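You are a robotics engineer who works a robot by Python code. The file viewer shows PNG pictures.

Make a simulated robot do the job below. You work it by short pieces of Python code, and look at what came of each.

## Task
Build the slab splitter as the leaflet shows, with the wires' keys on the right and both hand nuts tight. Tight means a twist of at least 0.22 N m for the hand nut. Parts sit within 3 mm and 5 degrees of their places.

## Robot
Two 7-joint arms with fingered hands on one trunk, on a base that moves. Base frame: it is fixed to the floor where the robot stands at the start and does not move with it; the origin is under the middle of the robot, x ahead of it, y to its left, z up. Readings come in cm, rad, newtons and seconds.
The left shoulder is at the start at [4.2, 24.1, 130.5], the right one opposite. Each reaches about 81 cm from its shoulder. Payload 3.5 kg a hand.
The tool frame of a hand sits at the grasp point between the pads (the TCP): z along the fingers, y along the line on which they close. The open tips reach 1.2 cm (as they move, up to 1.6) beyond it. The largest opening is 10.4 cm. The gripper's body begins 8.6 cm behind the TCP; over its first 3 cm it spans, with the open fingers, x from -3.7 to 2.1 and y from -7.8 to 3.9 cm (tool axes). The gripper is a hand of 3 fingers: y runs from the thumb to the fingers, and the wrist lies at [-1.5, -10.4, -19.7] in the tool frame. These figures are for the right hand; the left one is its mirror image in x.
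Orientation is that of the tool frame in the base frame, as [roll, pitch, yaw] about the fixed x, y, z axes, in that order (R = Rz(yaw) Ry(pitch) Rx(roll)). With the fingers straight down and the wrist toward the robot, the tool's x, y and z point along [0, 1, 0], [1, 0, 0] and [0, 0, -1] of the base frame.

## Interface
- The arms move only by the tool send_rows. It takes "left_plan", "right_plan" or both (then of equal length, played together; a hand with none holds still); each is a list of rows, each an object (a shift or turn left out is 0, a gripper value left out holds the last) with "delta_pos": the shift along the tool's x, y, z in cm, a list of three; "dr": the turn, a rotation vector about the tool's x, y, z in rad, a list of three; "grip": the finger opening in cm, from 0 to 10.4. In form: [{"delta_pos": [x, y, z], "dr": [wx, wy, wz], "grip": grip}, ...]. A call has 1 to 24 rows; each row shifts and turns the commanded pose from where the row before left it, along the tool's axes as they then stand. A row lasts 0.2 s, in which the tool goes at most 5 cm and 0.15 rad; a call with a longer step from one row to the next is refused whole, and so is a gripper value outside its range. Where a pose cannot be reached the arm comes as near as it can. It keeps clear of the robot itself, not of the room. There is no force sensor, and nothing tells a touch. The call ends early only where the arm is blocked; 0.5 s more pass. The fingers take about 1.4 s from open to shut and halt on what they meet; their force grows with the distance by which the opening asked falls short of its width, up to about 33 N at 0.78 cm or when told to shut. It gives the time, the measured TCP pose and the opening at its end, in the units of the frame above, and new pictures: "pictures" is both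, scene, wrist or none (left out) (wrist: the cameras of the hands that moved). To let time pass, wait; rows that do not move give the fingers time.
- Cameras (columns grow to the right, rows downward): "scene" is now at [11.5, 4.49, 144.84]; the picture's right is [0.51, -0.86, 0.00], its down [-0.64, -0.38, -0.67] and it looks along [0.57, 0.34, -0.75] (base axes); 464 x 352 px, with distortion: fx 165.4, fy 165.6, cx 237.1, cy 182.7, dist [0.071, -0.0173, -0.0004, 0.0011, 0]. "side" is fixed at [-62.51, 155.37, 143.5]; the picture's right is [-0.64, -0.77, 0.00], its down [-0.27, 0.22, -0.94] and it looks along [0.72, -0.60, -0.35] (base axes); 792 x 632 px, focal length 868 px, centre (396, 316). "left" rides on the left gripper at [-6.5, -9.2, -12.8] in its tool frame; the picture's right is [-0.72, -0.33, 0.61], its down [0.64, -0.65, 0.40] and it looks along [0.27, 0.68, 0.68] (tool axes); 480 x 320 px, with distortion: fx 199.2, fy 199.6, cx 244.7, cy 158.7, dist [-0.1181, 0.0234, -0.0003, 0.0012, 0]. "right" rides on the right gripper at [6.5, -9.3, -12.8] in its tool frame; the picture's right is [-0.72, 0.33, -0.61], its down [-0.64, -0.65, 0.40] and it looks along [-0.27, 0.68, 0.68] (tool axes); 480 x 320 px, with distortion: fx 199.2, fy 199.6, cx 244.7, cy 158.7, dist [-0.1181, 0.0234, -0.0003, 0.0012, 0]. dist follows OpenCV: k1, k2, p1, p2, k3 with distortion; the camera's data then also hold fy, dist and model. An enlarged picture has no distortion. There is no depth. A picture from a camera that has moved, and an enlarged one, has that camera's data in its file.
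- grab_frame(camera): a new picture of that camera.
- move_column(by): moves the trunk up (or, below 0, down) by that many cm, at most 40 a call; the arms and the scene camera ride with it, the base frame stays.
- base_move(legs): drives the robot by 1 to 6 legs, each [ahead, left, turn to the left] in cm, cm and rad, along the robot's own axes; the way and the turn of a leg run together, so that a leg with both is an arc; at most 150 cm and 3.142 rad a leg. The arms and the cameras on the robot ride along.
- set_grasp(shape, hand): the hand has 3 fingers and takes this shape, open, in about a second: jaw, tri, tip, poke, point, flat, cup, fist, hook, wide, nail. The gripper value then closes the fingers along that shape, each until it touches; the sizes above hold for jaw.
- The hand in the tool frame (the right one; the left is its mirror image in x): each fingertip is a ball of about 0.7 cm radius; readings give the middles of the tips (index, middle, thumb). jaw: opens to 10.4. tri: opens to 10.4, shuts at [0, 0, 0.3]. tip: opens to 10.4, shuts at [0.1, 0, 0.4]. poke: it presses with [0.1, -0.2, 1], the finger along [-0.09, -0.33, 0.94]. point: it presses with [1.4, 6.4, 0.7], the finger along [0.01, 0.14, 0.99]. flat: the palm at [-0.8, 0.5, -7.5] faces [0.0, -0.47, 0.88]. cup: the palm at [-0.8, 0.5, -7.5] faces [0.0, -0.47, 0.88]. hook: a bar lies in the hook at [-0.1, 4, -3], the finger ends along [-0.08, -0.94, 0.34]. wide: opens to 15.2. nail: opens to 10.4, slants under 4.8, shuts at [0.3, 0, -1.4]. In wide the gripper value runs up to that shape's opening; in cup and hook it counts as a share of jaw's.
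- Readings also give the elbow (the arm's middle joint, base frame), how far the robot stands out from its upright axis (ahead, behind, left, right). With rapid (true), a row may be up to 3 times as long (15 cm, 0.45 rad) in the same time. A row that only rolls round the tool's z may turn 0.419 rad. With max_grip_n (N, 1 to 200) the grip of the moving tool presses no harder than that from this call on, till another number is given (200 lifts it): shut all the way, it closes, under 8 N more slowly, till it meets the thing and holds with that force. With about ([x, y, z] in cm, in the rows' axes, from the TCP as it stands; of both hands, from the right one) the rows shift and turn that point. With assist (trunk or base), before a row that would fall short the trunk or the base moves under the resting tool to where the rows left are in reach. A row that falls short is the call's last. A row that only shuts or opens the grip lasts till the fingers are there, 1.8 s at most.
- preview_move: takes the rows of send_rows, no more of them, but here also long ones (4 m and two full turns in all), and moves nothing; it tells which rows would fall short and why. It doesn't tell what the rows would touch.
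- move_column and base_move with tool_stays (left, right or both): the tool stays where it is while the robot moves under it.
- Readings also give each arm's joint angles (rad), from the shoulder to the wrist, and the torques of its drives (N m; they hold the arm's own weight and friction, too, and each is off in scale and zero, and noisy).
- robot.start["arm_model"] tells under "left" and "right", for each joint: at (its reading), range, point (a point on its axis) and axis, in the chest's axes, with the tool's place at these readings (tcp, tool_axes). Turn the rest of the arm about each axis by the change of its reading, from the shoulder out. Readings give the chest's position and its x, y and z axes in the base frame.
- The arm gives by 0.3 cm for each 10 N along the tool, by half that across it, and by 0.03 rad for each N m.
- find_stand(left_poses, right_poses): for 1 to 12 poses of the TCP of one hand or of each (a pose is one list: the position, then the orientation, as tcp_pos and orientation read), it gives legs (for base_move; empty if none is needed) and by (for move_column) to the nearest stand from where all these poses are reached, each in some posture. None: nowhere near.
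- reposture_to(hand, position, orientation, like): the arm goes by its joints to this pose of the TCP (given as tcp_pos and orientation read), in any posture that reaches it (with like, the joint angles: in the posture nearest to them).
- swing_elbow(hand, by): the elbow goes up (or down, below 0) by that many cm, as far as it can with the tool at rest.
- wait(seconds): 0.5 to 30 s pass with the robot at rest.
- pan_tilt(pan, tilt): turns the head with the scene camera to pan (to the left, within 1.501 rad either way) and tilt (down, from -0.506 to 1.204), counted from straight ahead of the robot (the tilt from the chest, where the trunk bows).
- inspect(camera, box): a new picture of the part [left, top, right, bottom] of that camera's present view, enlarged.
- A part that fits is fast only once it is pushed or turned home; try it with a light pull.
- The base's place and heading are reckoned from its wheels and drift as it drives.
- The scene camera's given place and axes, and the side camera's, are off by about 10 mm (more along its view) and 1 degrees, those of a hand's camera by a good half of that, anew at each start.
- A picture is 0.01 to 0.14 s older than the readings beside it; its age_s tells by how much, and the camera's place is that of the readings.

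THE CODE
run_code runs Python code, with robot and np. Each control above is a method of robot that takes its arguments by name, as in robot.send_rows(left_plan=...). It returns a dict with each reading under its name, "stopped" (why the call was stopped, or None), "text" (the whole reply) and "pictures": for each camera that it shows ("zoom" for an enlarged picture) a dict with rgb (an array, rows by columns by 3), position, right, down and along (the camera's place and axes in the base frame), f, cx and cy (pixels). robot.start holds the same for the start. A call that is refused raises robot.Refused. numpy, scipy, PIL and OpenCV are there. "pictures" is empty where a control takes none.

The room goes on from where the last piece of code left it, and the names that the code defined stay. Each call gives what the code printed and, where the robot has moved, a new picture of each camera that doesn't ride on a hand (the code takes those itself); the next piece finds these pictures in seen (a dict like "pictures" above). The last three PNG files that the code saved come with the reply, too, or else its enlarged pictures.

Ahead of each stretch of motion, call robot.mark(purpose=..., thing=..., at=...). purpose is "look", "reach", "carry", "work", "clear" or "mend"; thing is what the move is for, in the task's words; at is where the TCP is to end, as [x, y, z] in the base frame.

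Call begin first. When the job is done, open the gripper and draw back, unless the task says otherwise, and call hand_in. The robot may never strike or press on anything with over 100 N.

Request:
begin()

```text
The code runs in /workdir/runs/start0.
time_s: 0.0
left_tcp_pos: [37.71, 42.47, 120.38]
left_orientation: [3.139, 0.0, 1.575]
left_opening: 10.39
left_shape: jaw
left_fingertips: [[-0.59, 5.82, 0.34], [1.13, 5.95, 0.4], [0.02, -5.85, 0.21]]
left_joint angles: [0.819, 1.866, -0.546, 2.183, 1.578, -1.054, 0.515]
left_joint torques: [3.49, 6.96, 4.86, -1.57, -0.22, 0.6, -0.01]
left_elbow: [0.66, 53.5, 137.57]
right_tcp_pos: [34.57, 2.29, 122.93]
right_orientation: [-3.141, 0.001, 1.572]
right_opening: 10.36
right_shape: jaw
right_fingertips: [[0.66, 5.85, 0.28], [-1.08, 5.93, 0.34], [-0.01, -5.93, 0.2]]
right_joint angles: [2.133, 0.171, -1.529, 2.091, 1.456, -1.655, 1.913]
right_joint torques: [11.88, 1.26, 4.22, -4.41, -0.76, -0.11, -0.05]
right_elbow: [31.0, -26.33, 145.2]
trunk travel left (down, up): [-40.0, 35.4]
robot x, y, heading: [-0.13, 0.13, -0.005]
stands out: [45.3, 24.0, 60.4, 32.4]
chest position: [2.18, -0.1, 130.59]
chest axes: [[0.9981, 0.0, -0.0615], [0.0, 1.0, 0.0], [0.0615, 0.0, 0.9981]]
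head pan, tilt: [0.531, 0.841]
at 0 s; pictures: scene, side
```

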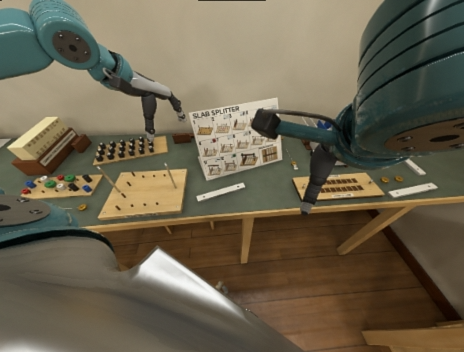

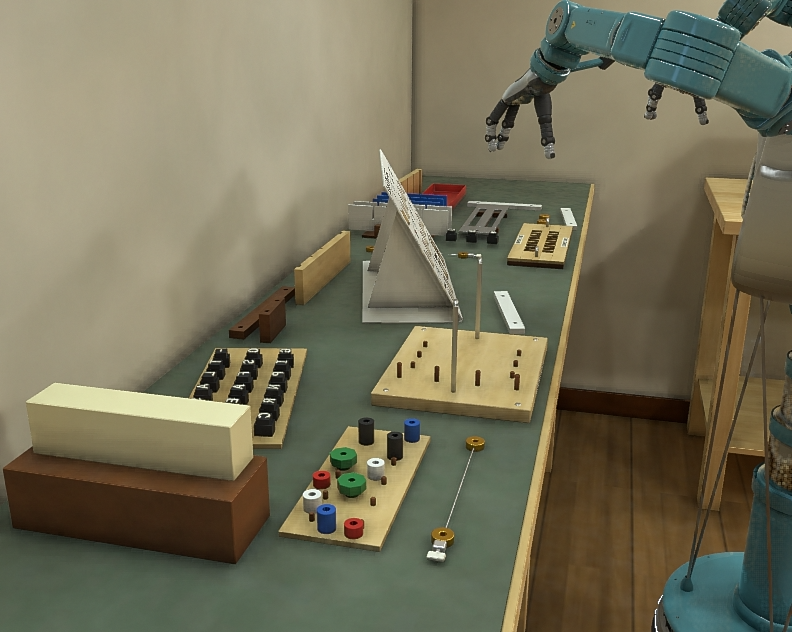

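```python
import numpy as np, cv2
from PIL import Image
print(robot.start.keys())
print(robot.start['text'][:200])
for k,v in robot.start['pictures'].items():
    print(k,{a:b for a,b in v.items() if a!='rgb'})
r=robot.inspect(camera='scene',box=[185,92,290,185])
print(r['text'])
print({a:b for a,b in r['pictures']['zoom'].items() if a!='rgb'}, r['pictures']['zoom']['rgb'].shape)
print(robot.start['arm_model'])
```

```text
dict_keys(['stopped', 'text', 'time_s', 'left_tcp_pos', 'left_orientation', 'left_opening', 'left_shape', 'left_fingertips', 'left_joint angles', 'left_joint torques', 'left_elbow', 'right_tcp_pos', 'right_orientation', 'right_opening', 'right_shape', 'right_fingertips', 'right_joint angles', 'right_joint torques', 'right_elbow', 'trunk travel left (down, up)', 'robot x, y, heading', 'stands out', 'chest position', 'chest axes', 'head pan, tilt', 'pictures', 'arm_model'])
time_s: 0.0
left_tcp_pos: [37.71, 42.47, 120.38]
left_orientation: [3.139, 0.0, 1.575]
left_opening: 10.39
left_shape: jaw
left_fingertips: [[-0.59, 5.82, 0.34], [1.13, 5.95, 0.4], [0.02, -5.85, 0.21]
scene {'position': array([ 11.5 ,   4.49, 144.84]), 'right': array([ 0.5063, -0.8624,  0.    ]), 'down': array([-0.643 , -0.3774, -0.6664]), 'along': array([ 0.5747,  0.3374, -0.7456]), 'f': 165.4, 'cx': 237.1, 'cy': 182.7, 'fy': 165.6, 'dist': array([ 0.071 , -0.0173, -0.0004,  0.0011,  0.    ]), 'model': 'radial', 'age_s': 0.047}
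right {'position': array([ 25.26,   8.87, 135.86]), 'right': array([ 0.3264, -0.7192,  0.6133]), 'down': array([-0.6523, -0.641 , -0.4047]), 'along': array([ 0.6842, -0.2679, -0.6783]), 'f': 199.2, 'cx': 244.7, 'cy': 158.7, 'fy': 199.6, 'dist': array([-0.1181,  0.0234, -0.0003,  0.0012,  0.    ]), 'model': 'radial', 'age_s': 0.022}
left {'position': array([ 28.24,  35.95, 133.21]), 'right': array([-0.3238, -0.7203, -0.6134]), 'down': array([-0.6533,  0.6392, -0.4058]), 'along': array([ 0.6844,  0.2693, -0.6776]), 'f': 199.2, 'cx': 244.7, 'cy': 158.7, 'fy': 199.6, 'dist': array([-0.1181,  0.0234, -0.0003,  0.0012,  0.    ]), 'model': 'radial', 'age_s': 0.023}
side {'position': array([-62.51, 155.37, 143.5 ]), 'right': array([-0.6413, -0.7673,  0.    ]), 'down': array([-0.2677,  0.2238, -0.9371]), 'along': array([ 0.7191, -0.601 , -0.3489]), 'f': 868.2, 'cx': 396.0, 'cy': 316.0, 'age_s': 0.041}
3.89 times; it has an f, cx and cy of its own
{'position': array([ 11.5 ,   4.49, 144.84]), 'right': array([ 0.5063, -0.8624,  0.    ]), 'down': array([-0.643 , -0.3774, -0.6664]), 'along': array([ 0.5747,  0.3374, -0.7456]), 'f': 643.8, 'cx': 230.5, 'cy': 345.5, 'age_s': 0.047} (354, 464, 3)
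{'left': {'at': [0.81891, 1.86576, -0.54699, 2.18358, 1.57708, -1.0547, 0.51505], 'range': [[-1.15192, 2.96706], [-0.40143, 2.56563], [-2.56563, 2.56563], [0.03491, 2.51327], [-2.86234, 2.86234], [-2.00713, 2.00713], [-3.00197, 3.00197]], 'point': [[2.0, 17.35, 0.0], [2.0, 24.05, 0.0], [0.08, 32.71, 1.8], [-1.68, 53.34, 6.8], [7.37, 52.04, 8.79], [24.35, 43.97, 11.03], [27.93, 43.97, 6.85]], 'axis': [[0.0, -1.0, 0.0], [0.6831, 0.0, 0.7304], [0.2123, -0.9568, -0.1985], [0.2416, 0.2483, -0.9381], [-0.8967, 0.4266, -0.1181], [-0.3724, -0.8713, -0.3197], [-0.6506, -0.0006, 0.7594]], 'slides': [False, False, False, False, False, False, False], 'tcp': [36.01, 42.46, -8.0], 'tool_axes': [[-0.0019, 1.0, -0.0008], [0.998, 0.002, 0.0626], [0.0626, -0.0007, -0.998]]}, 'right': {'at': [2.13314, 0.17104, -1.52943, 2.09178, 1.45508, -1.65492, 1.91236], 'range': [[-1.15192, 2.96706], [-0.40143, 2.56563], [-2.56563, 2.56563], [0.03491, 2.51327], [-2.86234, 2.86234], [-2.00713, 2.00713], [-3.00197, 3.00197]], 'point': [[2.0, -17.35, 0.0], [2.0, -24.05, 0.0], [9.54, -25.59, 4.75], [27.49, -26.36, 16.21], [26.99, -17.01, 16.34], [21.13, 0.76, 13.45], [24.71, 0.76, 9.27]], 'axis': [[0.0, -1.0, 0.0], [0.5332, 0.0, -0.846], [0.8337, -0.1702, 0.5254], [-0.5387, -0.0408, 0.8415], [-0.3092, 0.9387, -0.1524], [0.7163, 0.3353, 0.6119], [0.6493, 0.0008, -0.7605]], 'slides': [False, False, False, False, False, False, False], 'tcp': [32.76, 2.29, -5.6], 'tool_axes': [[-0.0008, 1.0, 0.0004], [0.9981, 0.0008, 0.0609], [0.0609, 0.0004, -0.9981]]}}
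at 0 s; pictures: 002_zoom.png
```

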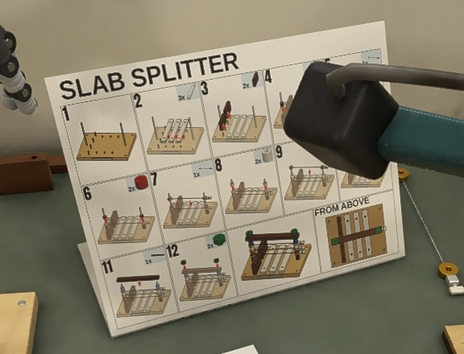

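```python
def save(p,name,scale=1):
    im=Image.fromarray(np.asarray(p['rgb'] if isinstance(p,dict) else p).astype(np.uint8))
    if scale!=1: im=im.resize((int(im.width*scale),int(im.height*scale)),Image.LANCZOS)
    im.save(name)
r=robot.grab_frame(camera='left'); save(r['pictures']['left'],'l.png',2)
r=robot.grab_frame(camera='right'); save(r['pictures']['right'],'r.png',2)
r=robot.grab_frame(camera='scene'); save(r['pictures']['scene'],'s.png',2.5)
import os; print(os.listdir('.'))
```

```text
['now.json', '.link', 'r.png', '.new', '.mark', 's.png', '.shown', 'l.png', 'printed.txt', 'pics']
at 0 s; pictures: l.png, r.png, s.png
```

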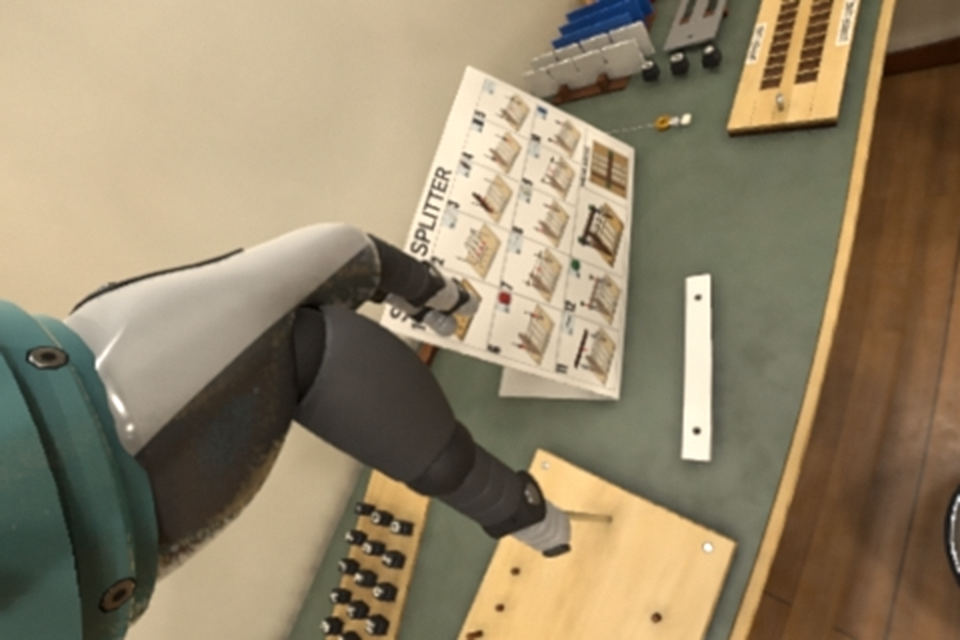

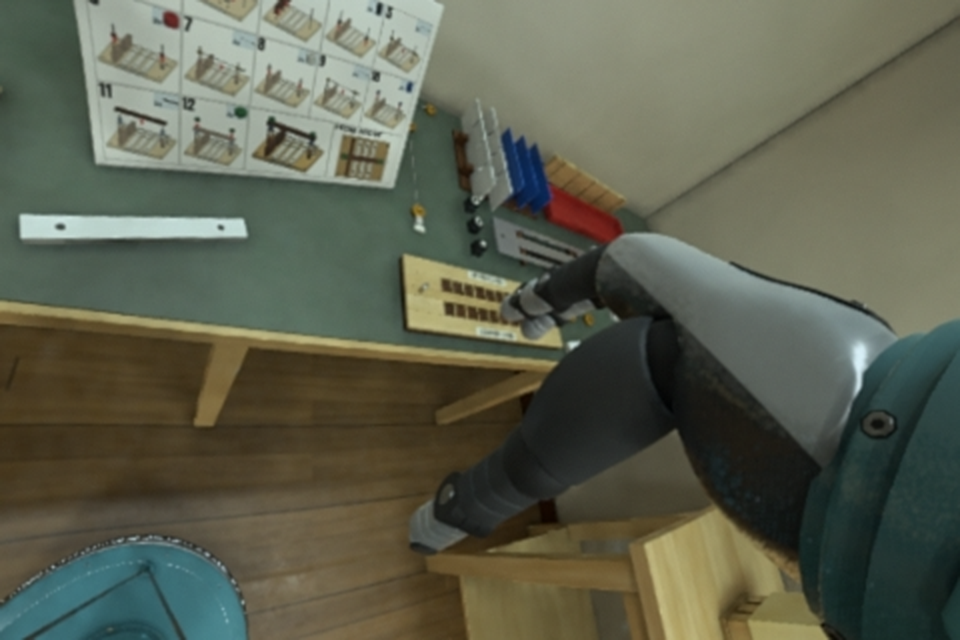

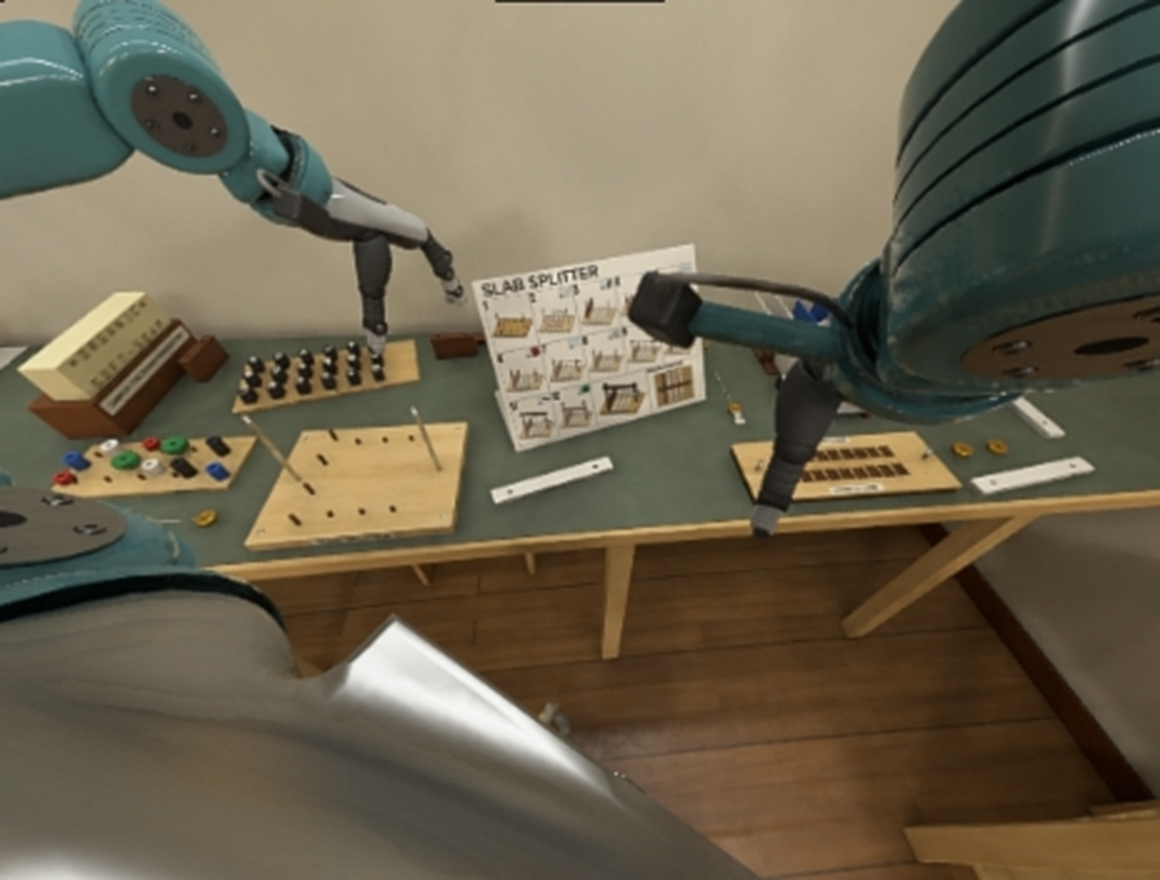

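```python
def zoom(cam,box,name=None,scale=1):
    r=robot.inspect(camera=cam,box=[float(b) for b in box])
    p=r['pictures']['zoom']
    if name: save(p,name,scale)
    return p
p=zoom('right',[40,0,130,60],'a.png',2)
p=zoom('right',[120,0,220,65],'b.png',2)
p=zoom('right',[115,45,205,100],'c.png',2)
```

```text
at 0 s; pictures: a.png, b.png, c.png
```

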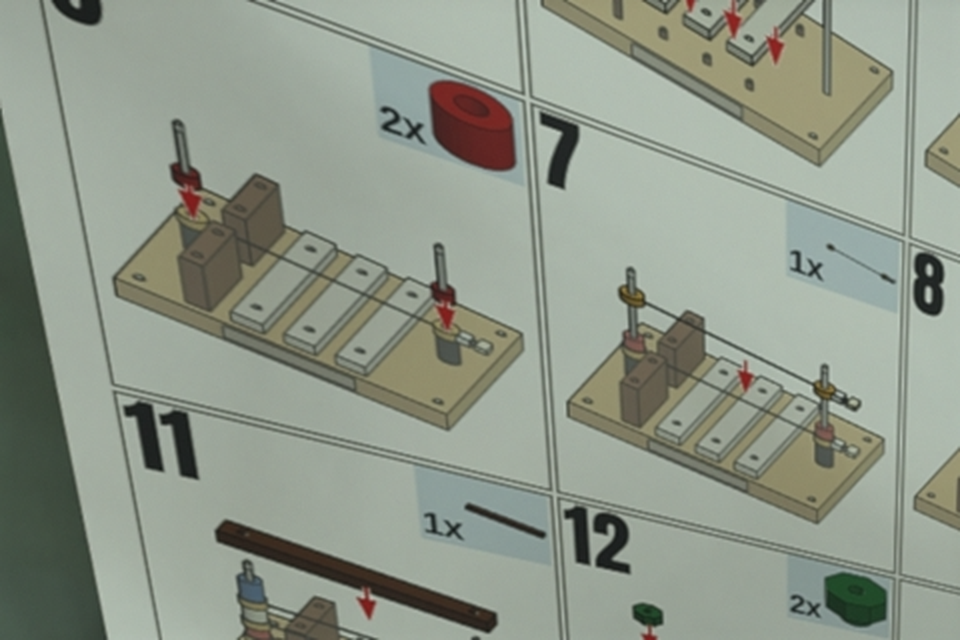

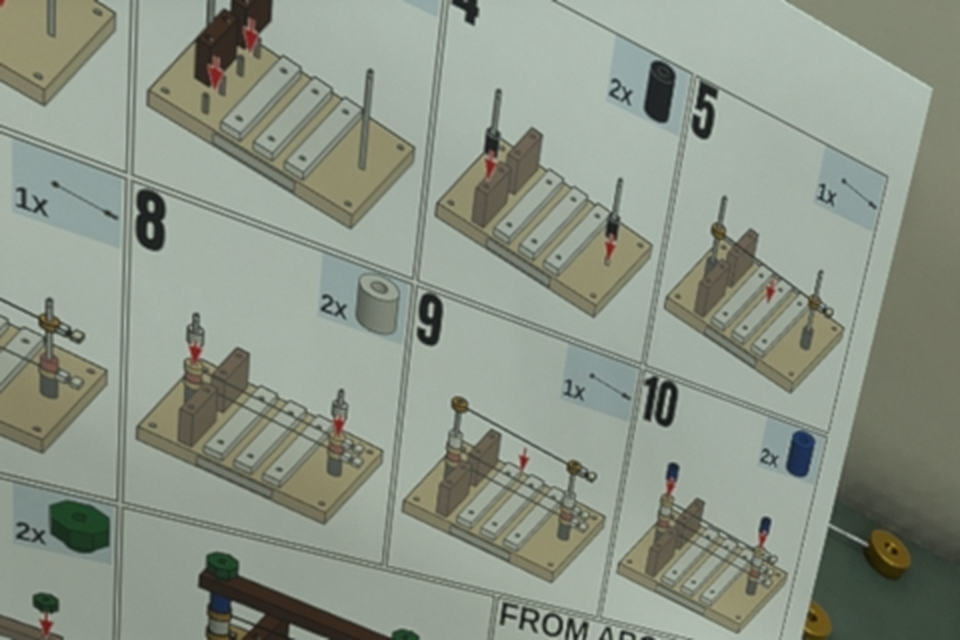

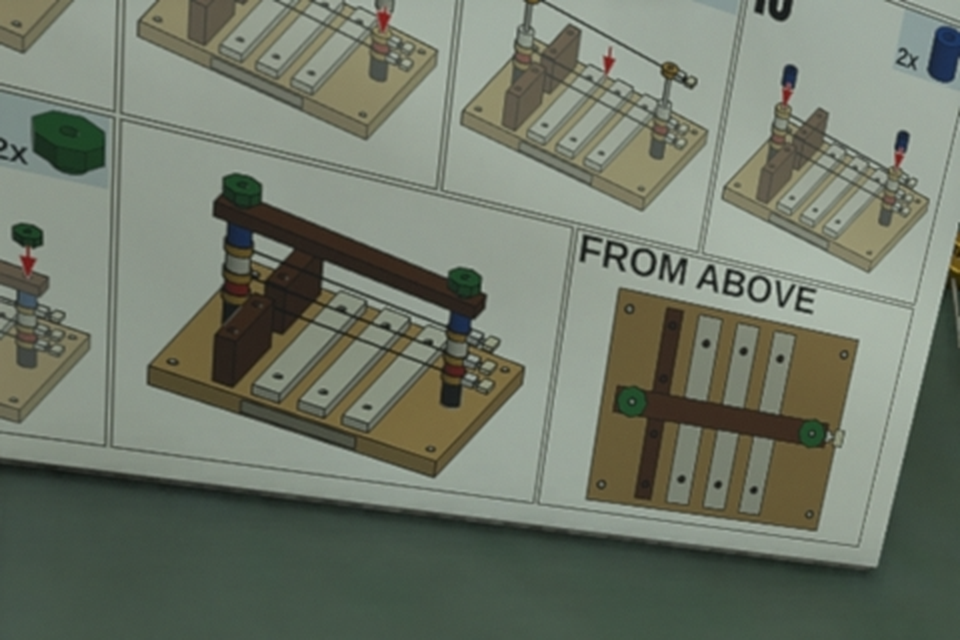

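```python
p=zoom('scene',[192,105,262,158],'a.png',2.5)
p=zoom('scene',[200,135,270,183],'b.png',2.5)
p=zoom('left',[200,30,320,130],'c.png',2.5)
```

```text
at 0 s; pictures: a.png, b.png, c.png
```

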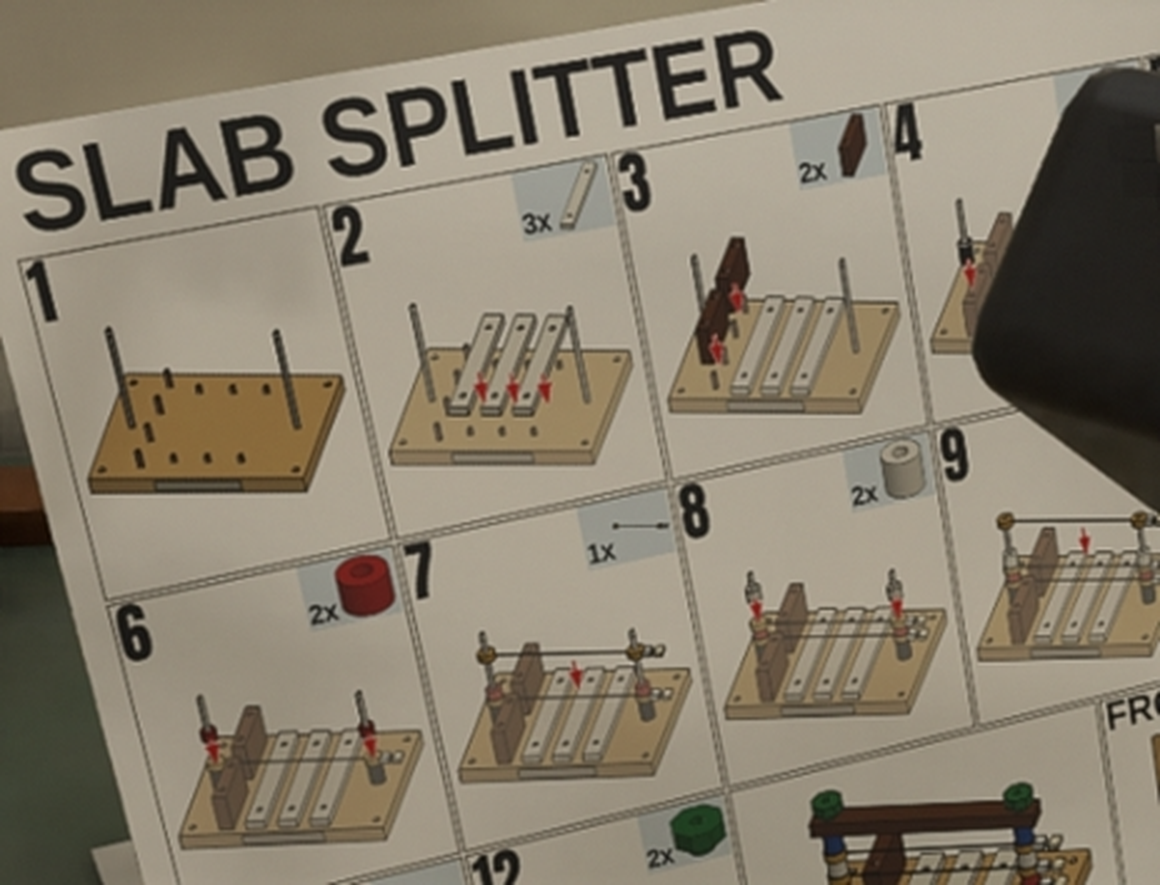

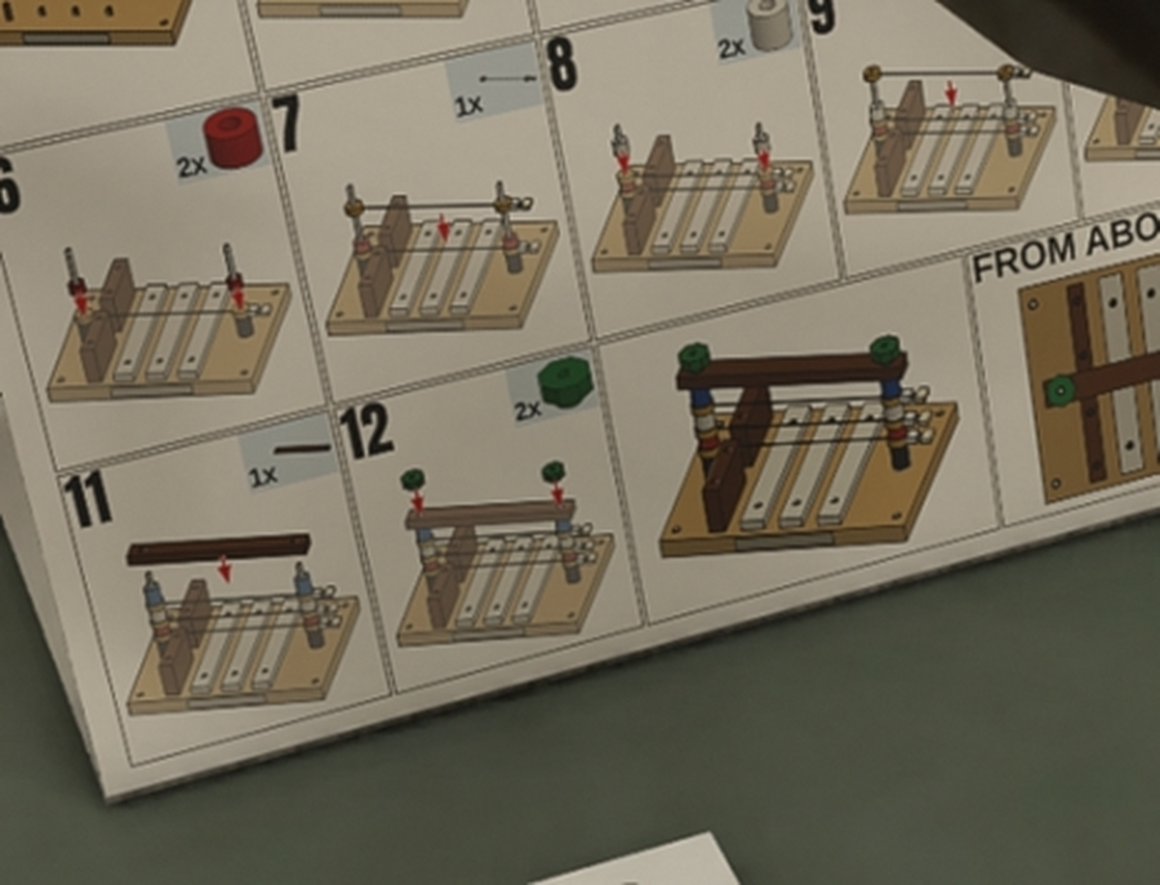

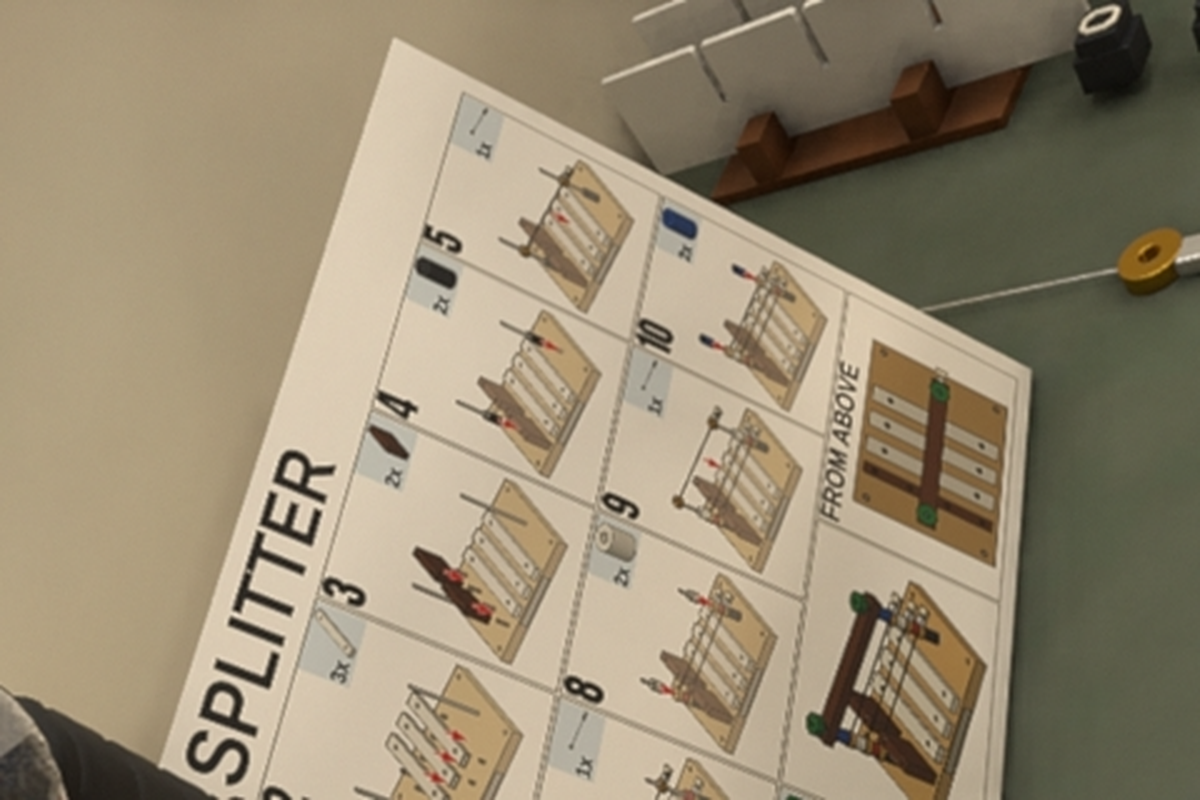

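```python
p=zoom('side',[270,400,510,590],'a.png',1.5)
p=zoom('side',[350,270,570,440],'b.png',1.5)
p=zoom('side',[330,150,600,300],'c.png',1.5)
```

```text
at 0 s; pictures: a.png, b.png, c.png
```

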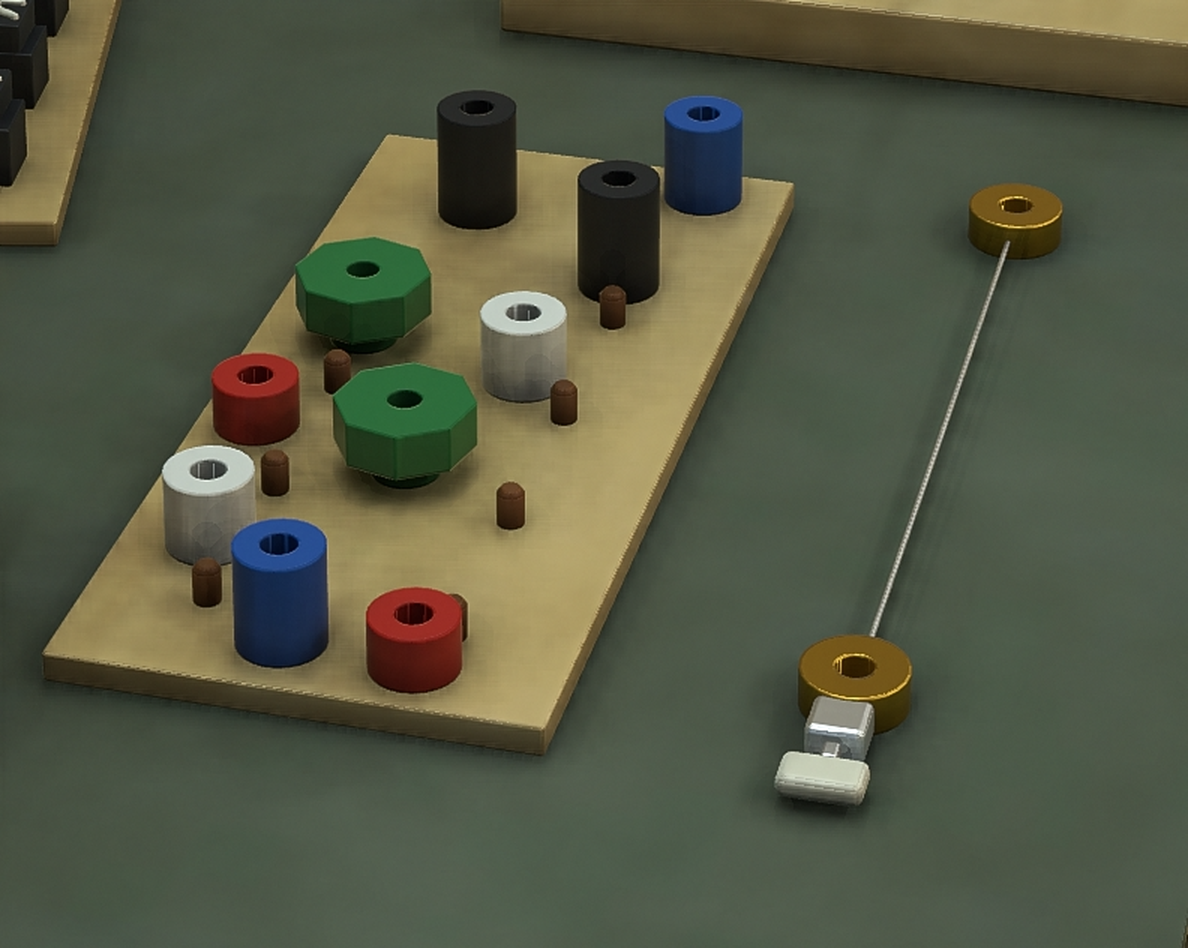

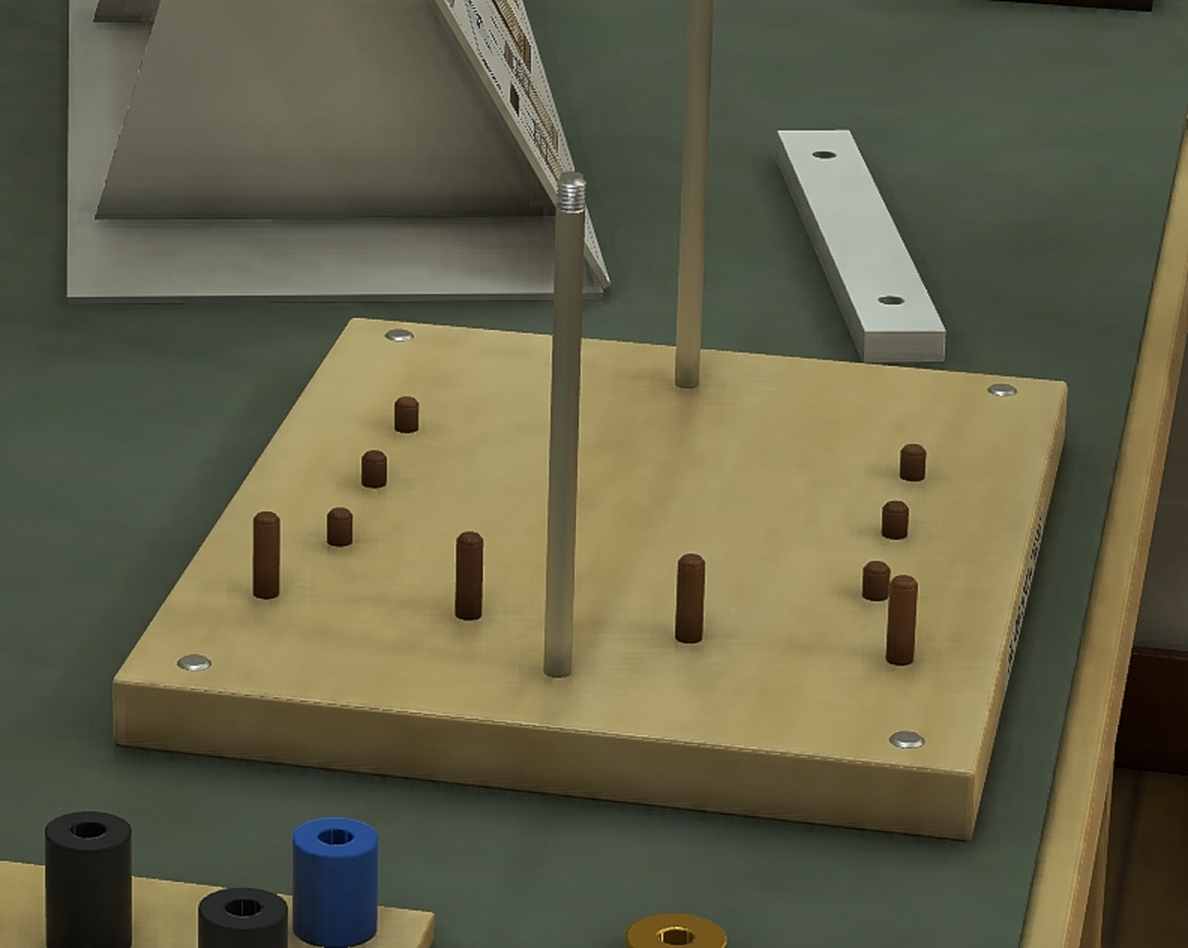

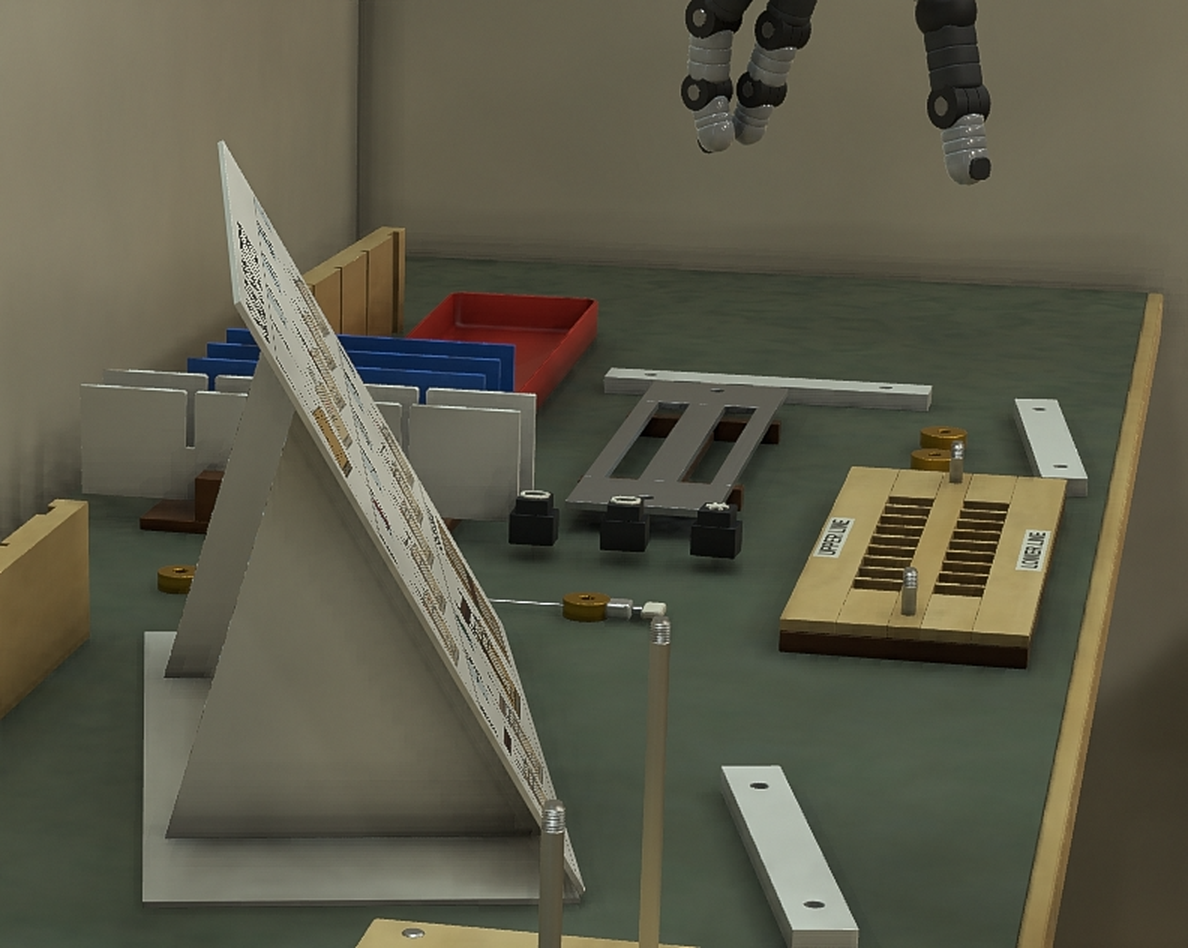

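```python
p=zoom('scene',[0,110,130,230],'a.png',2.5)
p=zoom('scene',[90,120,210,230],'b.png',2.5)
p=zoom('scene',[330,120,464,220],'c.png',2.5)
```

```text
at 0 s; pictures: a.png, b.png, c.png
```

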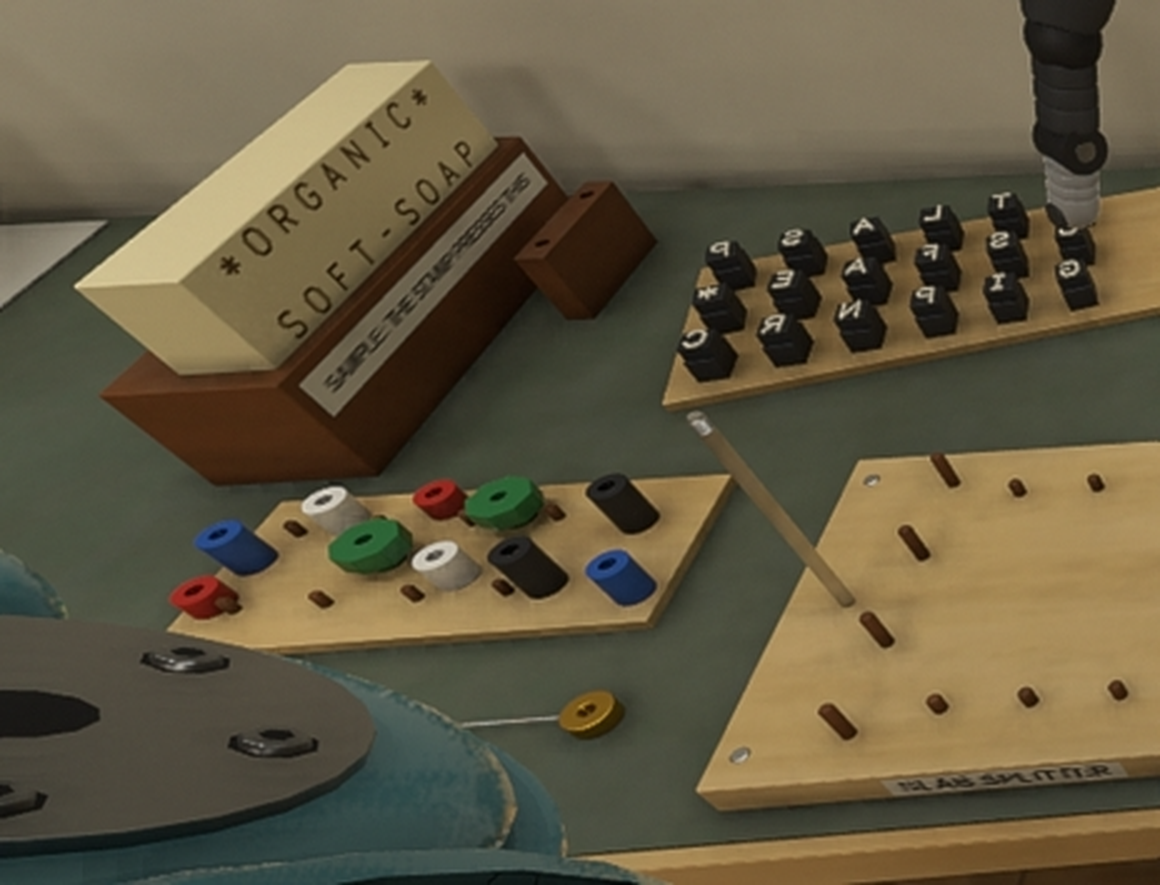

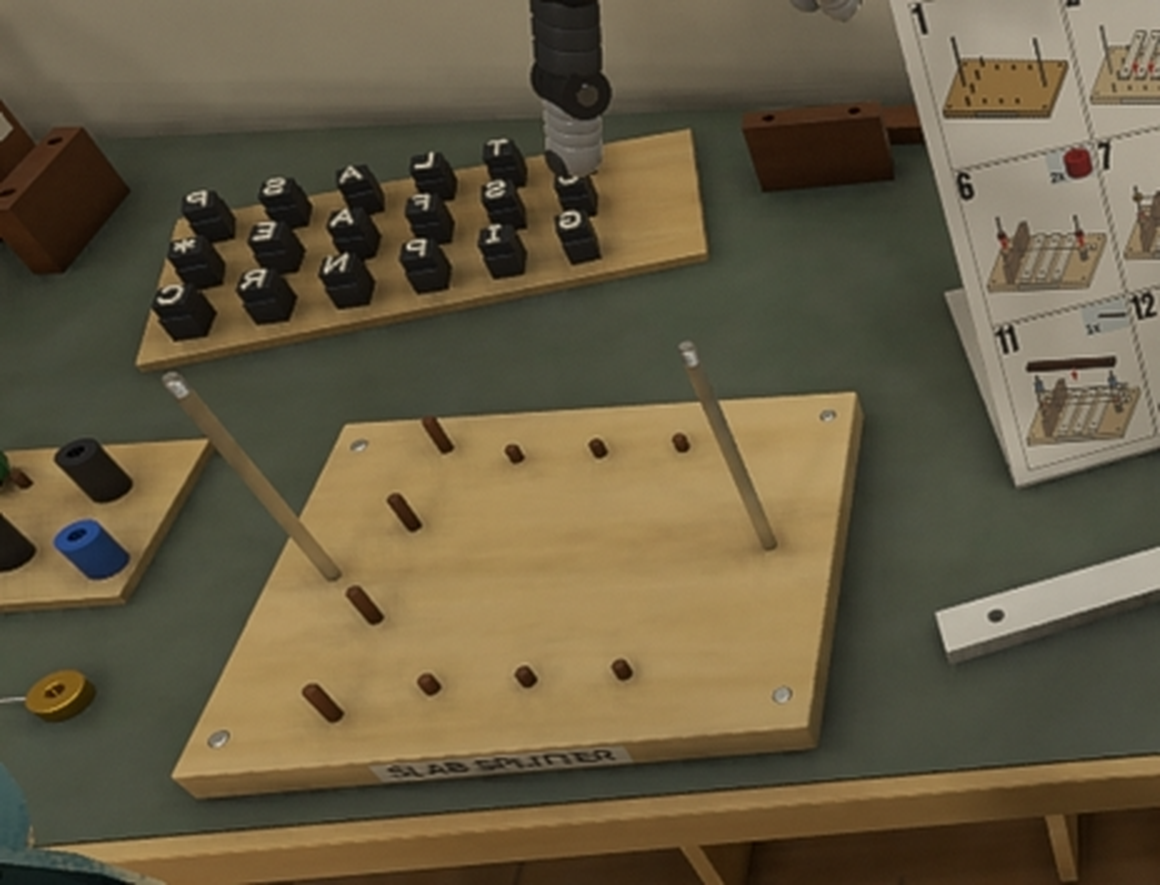

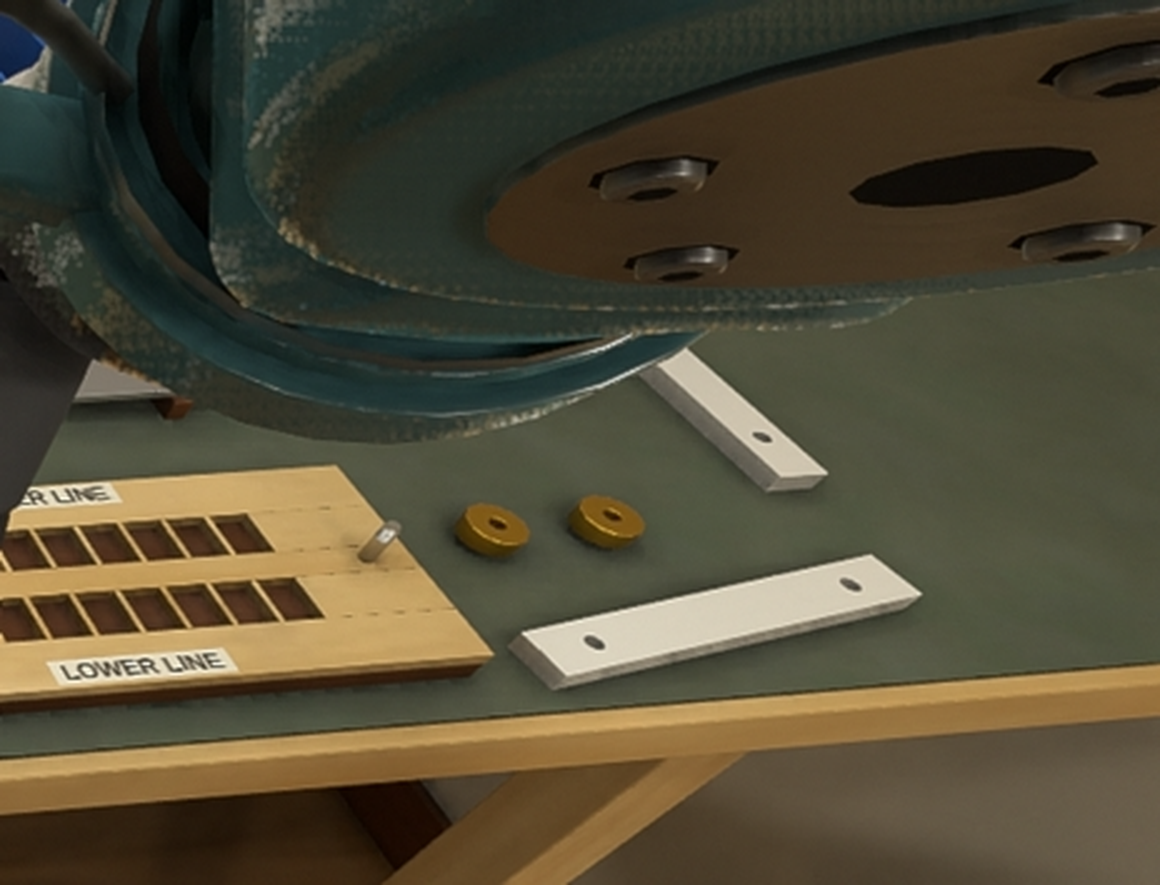

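```python
p=zoom('right',[180,35,280,135],'a.png',2)
p=zoom('side',[200,210,400,370],'b.png',1.5)
p=zoom('scene',[255,120,335,185],'c.png',2)
```

```text
at 0 s; pictures: a.png, b.png, c.png
```

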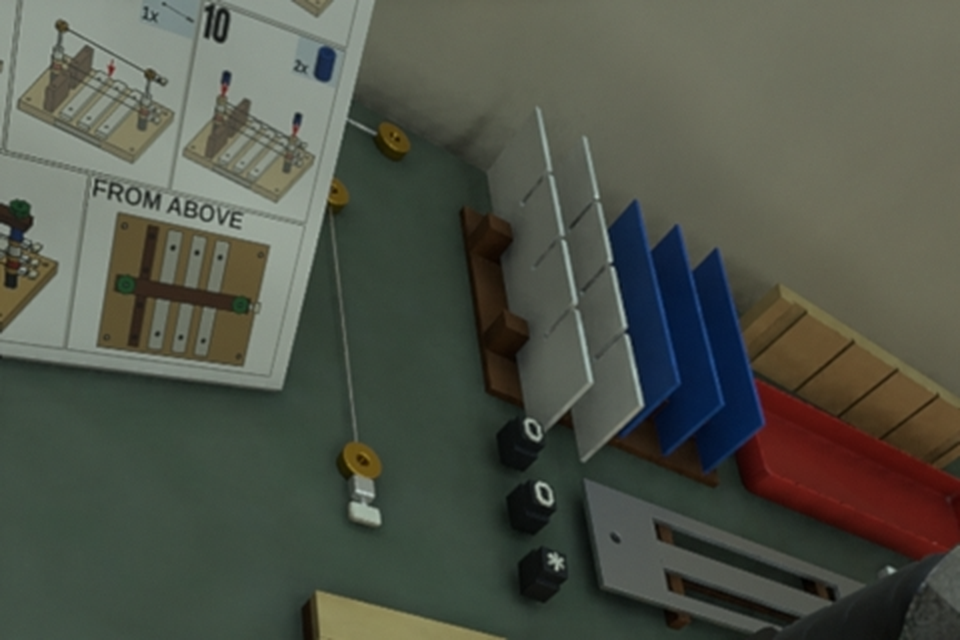

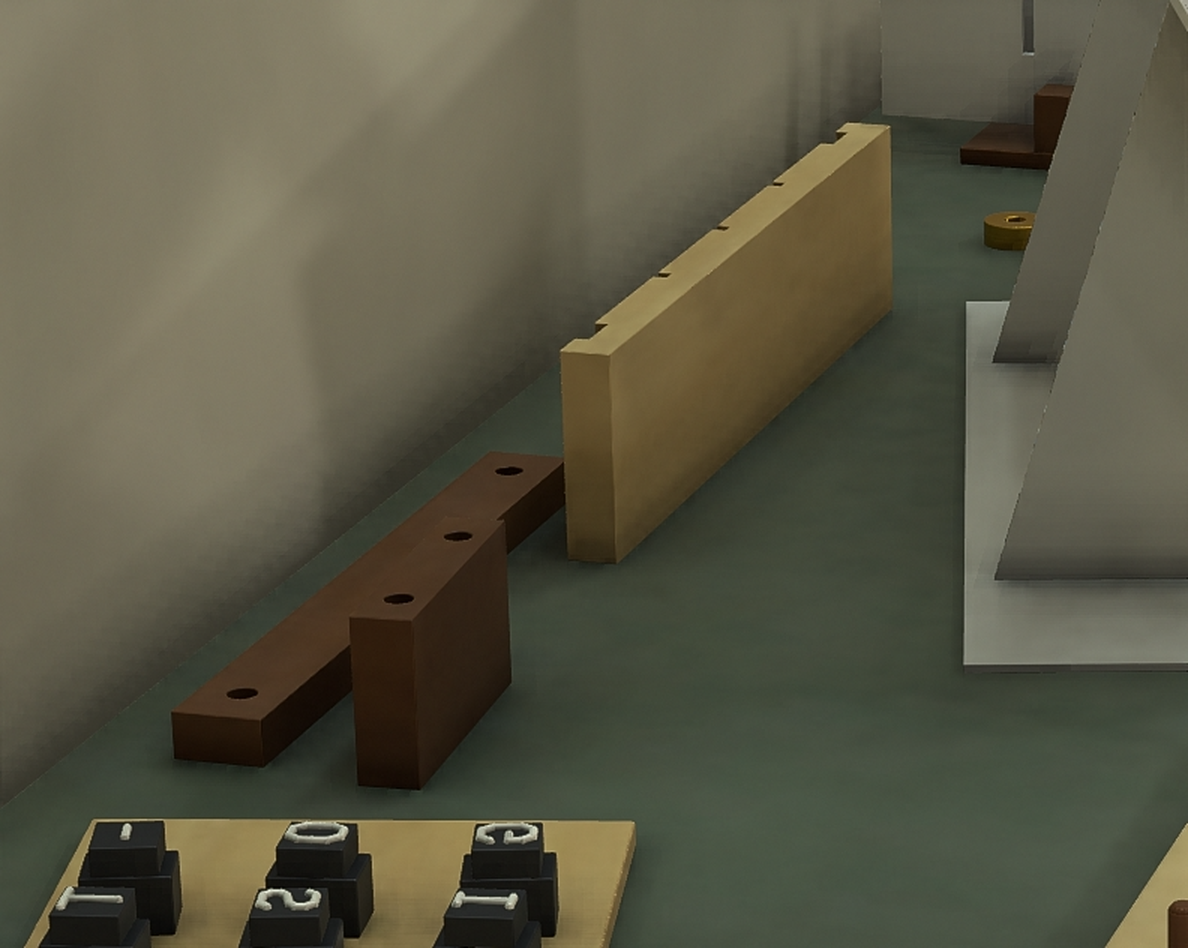

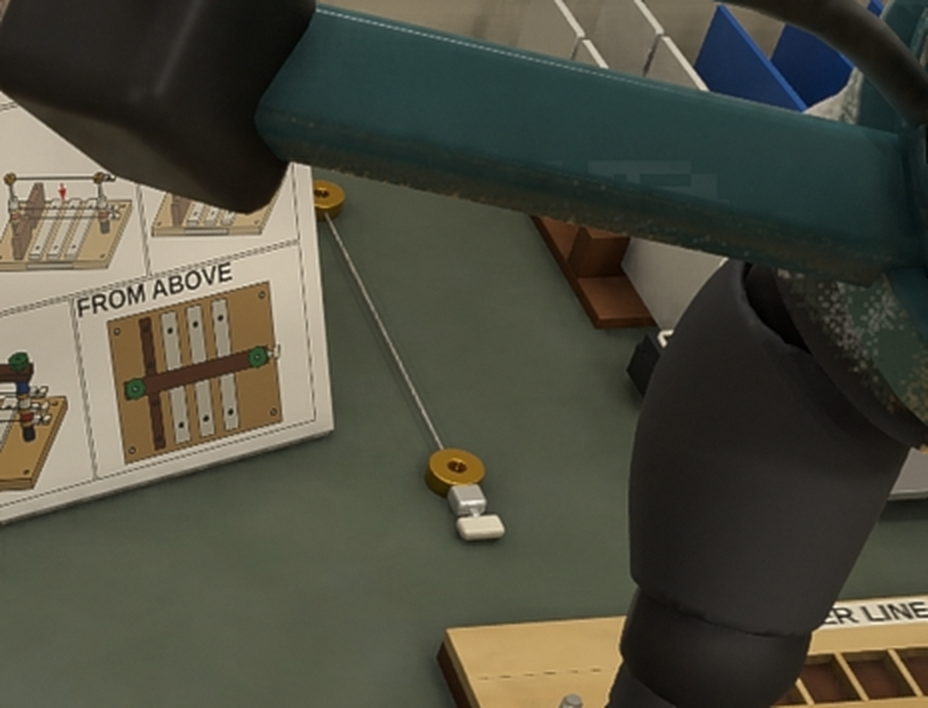

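```python
import pickle
from scipy.spatial.transform import Rotation as Rot
from scipy.optimize import least_squares
np.set_printoptions(precision=3,suppress=True,linewidth=150)
def camR(p): return np.array([p['right'],p['down'],p['along']]).T
def ray(p,uv,s=1):
    u,v=uv[0]/s,uv[1]/s
    if p.get('dist') is not None:
        K=np.array([[p['f'],0,p['cx']],[0,p.get('fy',p['f']),p['cy']],[0,0,1]])
        x,y=cv2.undistortPoints(np.array([[[u,v]]],float),K,np.array(p['dist']))[0,0]
    else: x,y=(u-p['cx'])/p['f'],(v-p['cy'])/p['f']
    d=camR(p)@np.array([x,y,1.]); return np.array(p['position'],float),d/np.linalg.norm(d)
def onz(p,uv,z,s=1):
    o,d=ray(p,uv,s); return o+d*(z-o[2])/d[2]
def tri(rays):
    A=np.zeros((3,3));b=np.zeros(3)
    for o,d in rays:
        M=np.eye(3)-np.outer(d,d);A+=M;b+=M@o
    X=np.linalg.solve(A,b)
    return X,[round(float(np.linalg.norm(np.cross(X-o,d))),2) for o,d in rays]
def proj(p,X,s=1):
    X=np.atleast_2d(X); c=(X-np.array(p['position']))@camR(p)
    x,y=c[:,0]/c[:,2],c[:,1]/c[:,2]
    if p.get('dist') is not None:
        k1,k2,p1,p2,k3=p['dist']; r2=x*x+y*y; f=1+k1*r2+k2*r2**2+k3*r2**3
        x,y=x*f+2*p1*x*y+p2*(r2+2*x*x),y*f+p1*(r2+2*y*y)+2*p2*x*y
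    return np.c_[x*p['f']+p['cx'],y*p.get('fy',p['f'])+p['cy']]*s
sb=zoom('side',[350,270,570,440]); cb=zoom('scene',[90,120,210,230])
pts={'screwFL':((907,739),(218,739)),'screwFR':((1002,390),(782,694)),'screwBR':((399,335),(827,415)),'screwBL':((194,662),(359,445)),
'postLtop':((571,176),(171,377)),'postLbot':((558,672),(333,575)),'postRbot':((687,383),(769,544))}
for k,(a,b) in pts.items(): print(k,tri([ray(sb,a,1.5),ray(cb,b,2.5)]))
print(sb['f'],cb['f'])
```

```text
screwFL (array([15.541, 67.343, 86.71 ]), [0.74, 0.74])
screwFR (array([31.771, 45.181, 86.38 ]), [0.83, 0.83])
screwBR (array([48.123, 57.029, 86.559]), [0.89, 0.89])
screwBL (array([31.993, 79.131, 86.833]), [0.82, 0.82])
postLtop (array([ 25.026,  71.378, 101.607]), [0.76, 0.76])
postLbot (array([24.949, 71.633, 86.757]), [0.83, 0.83])
postRbot (array([38.739, 52.757, 86.537]), [0.88, 0.88])
3125.5 538.7
at 0 s; pictures: 021_zoom.png, 022_zoom.png
```

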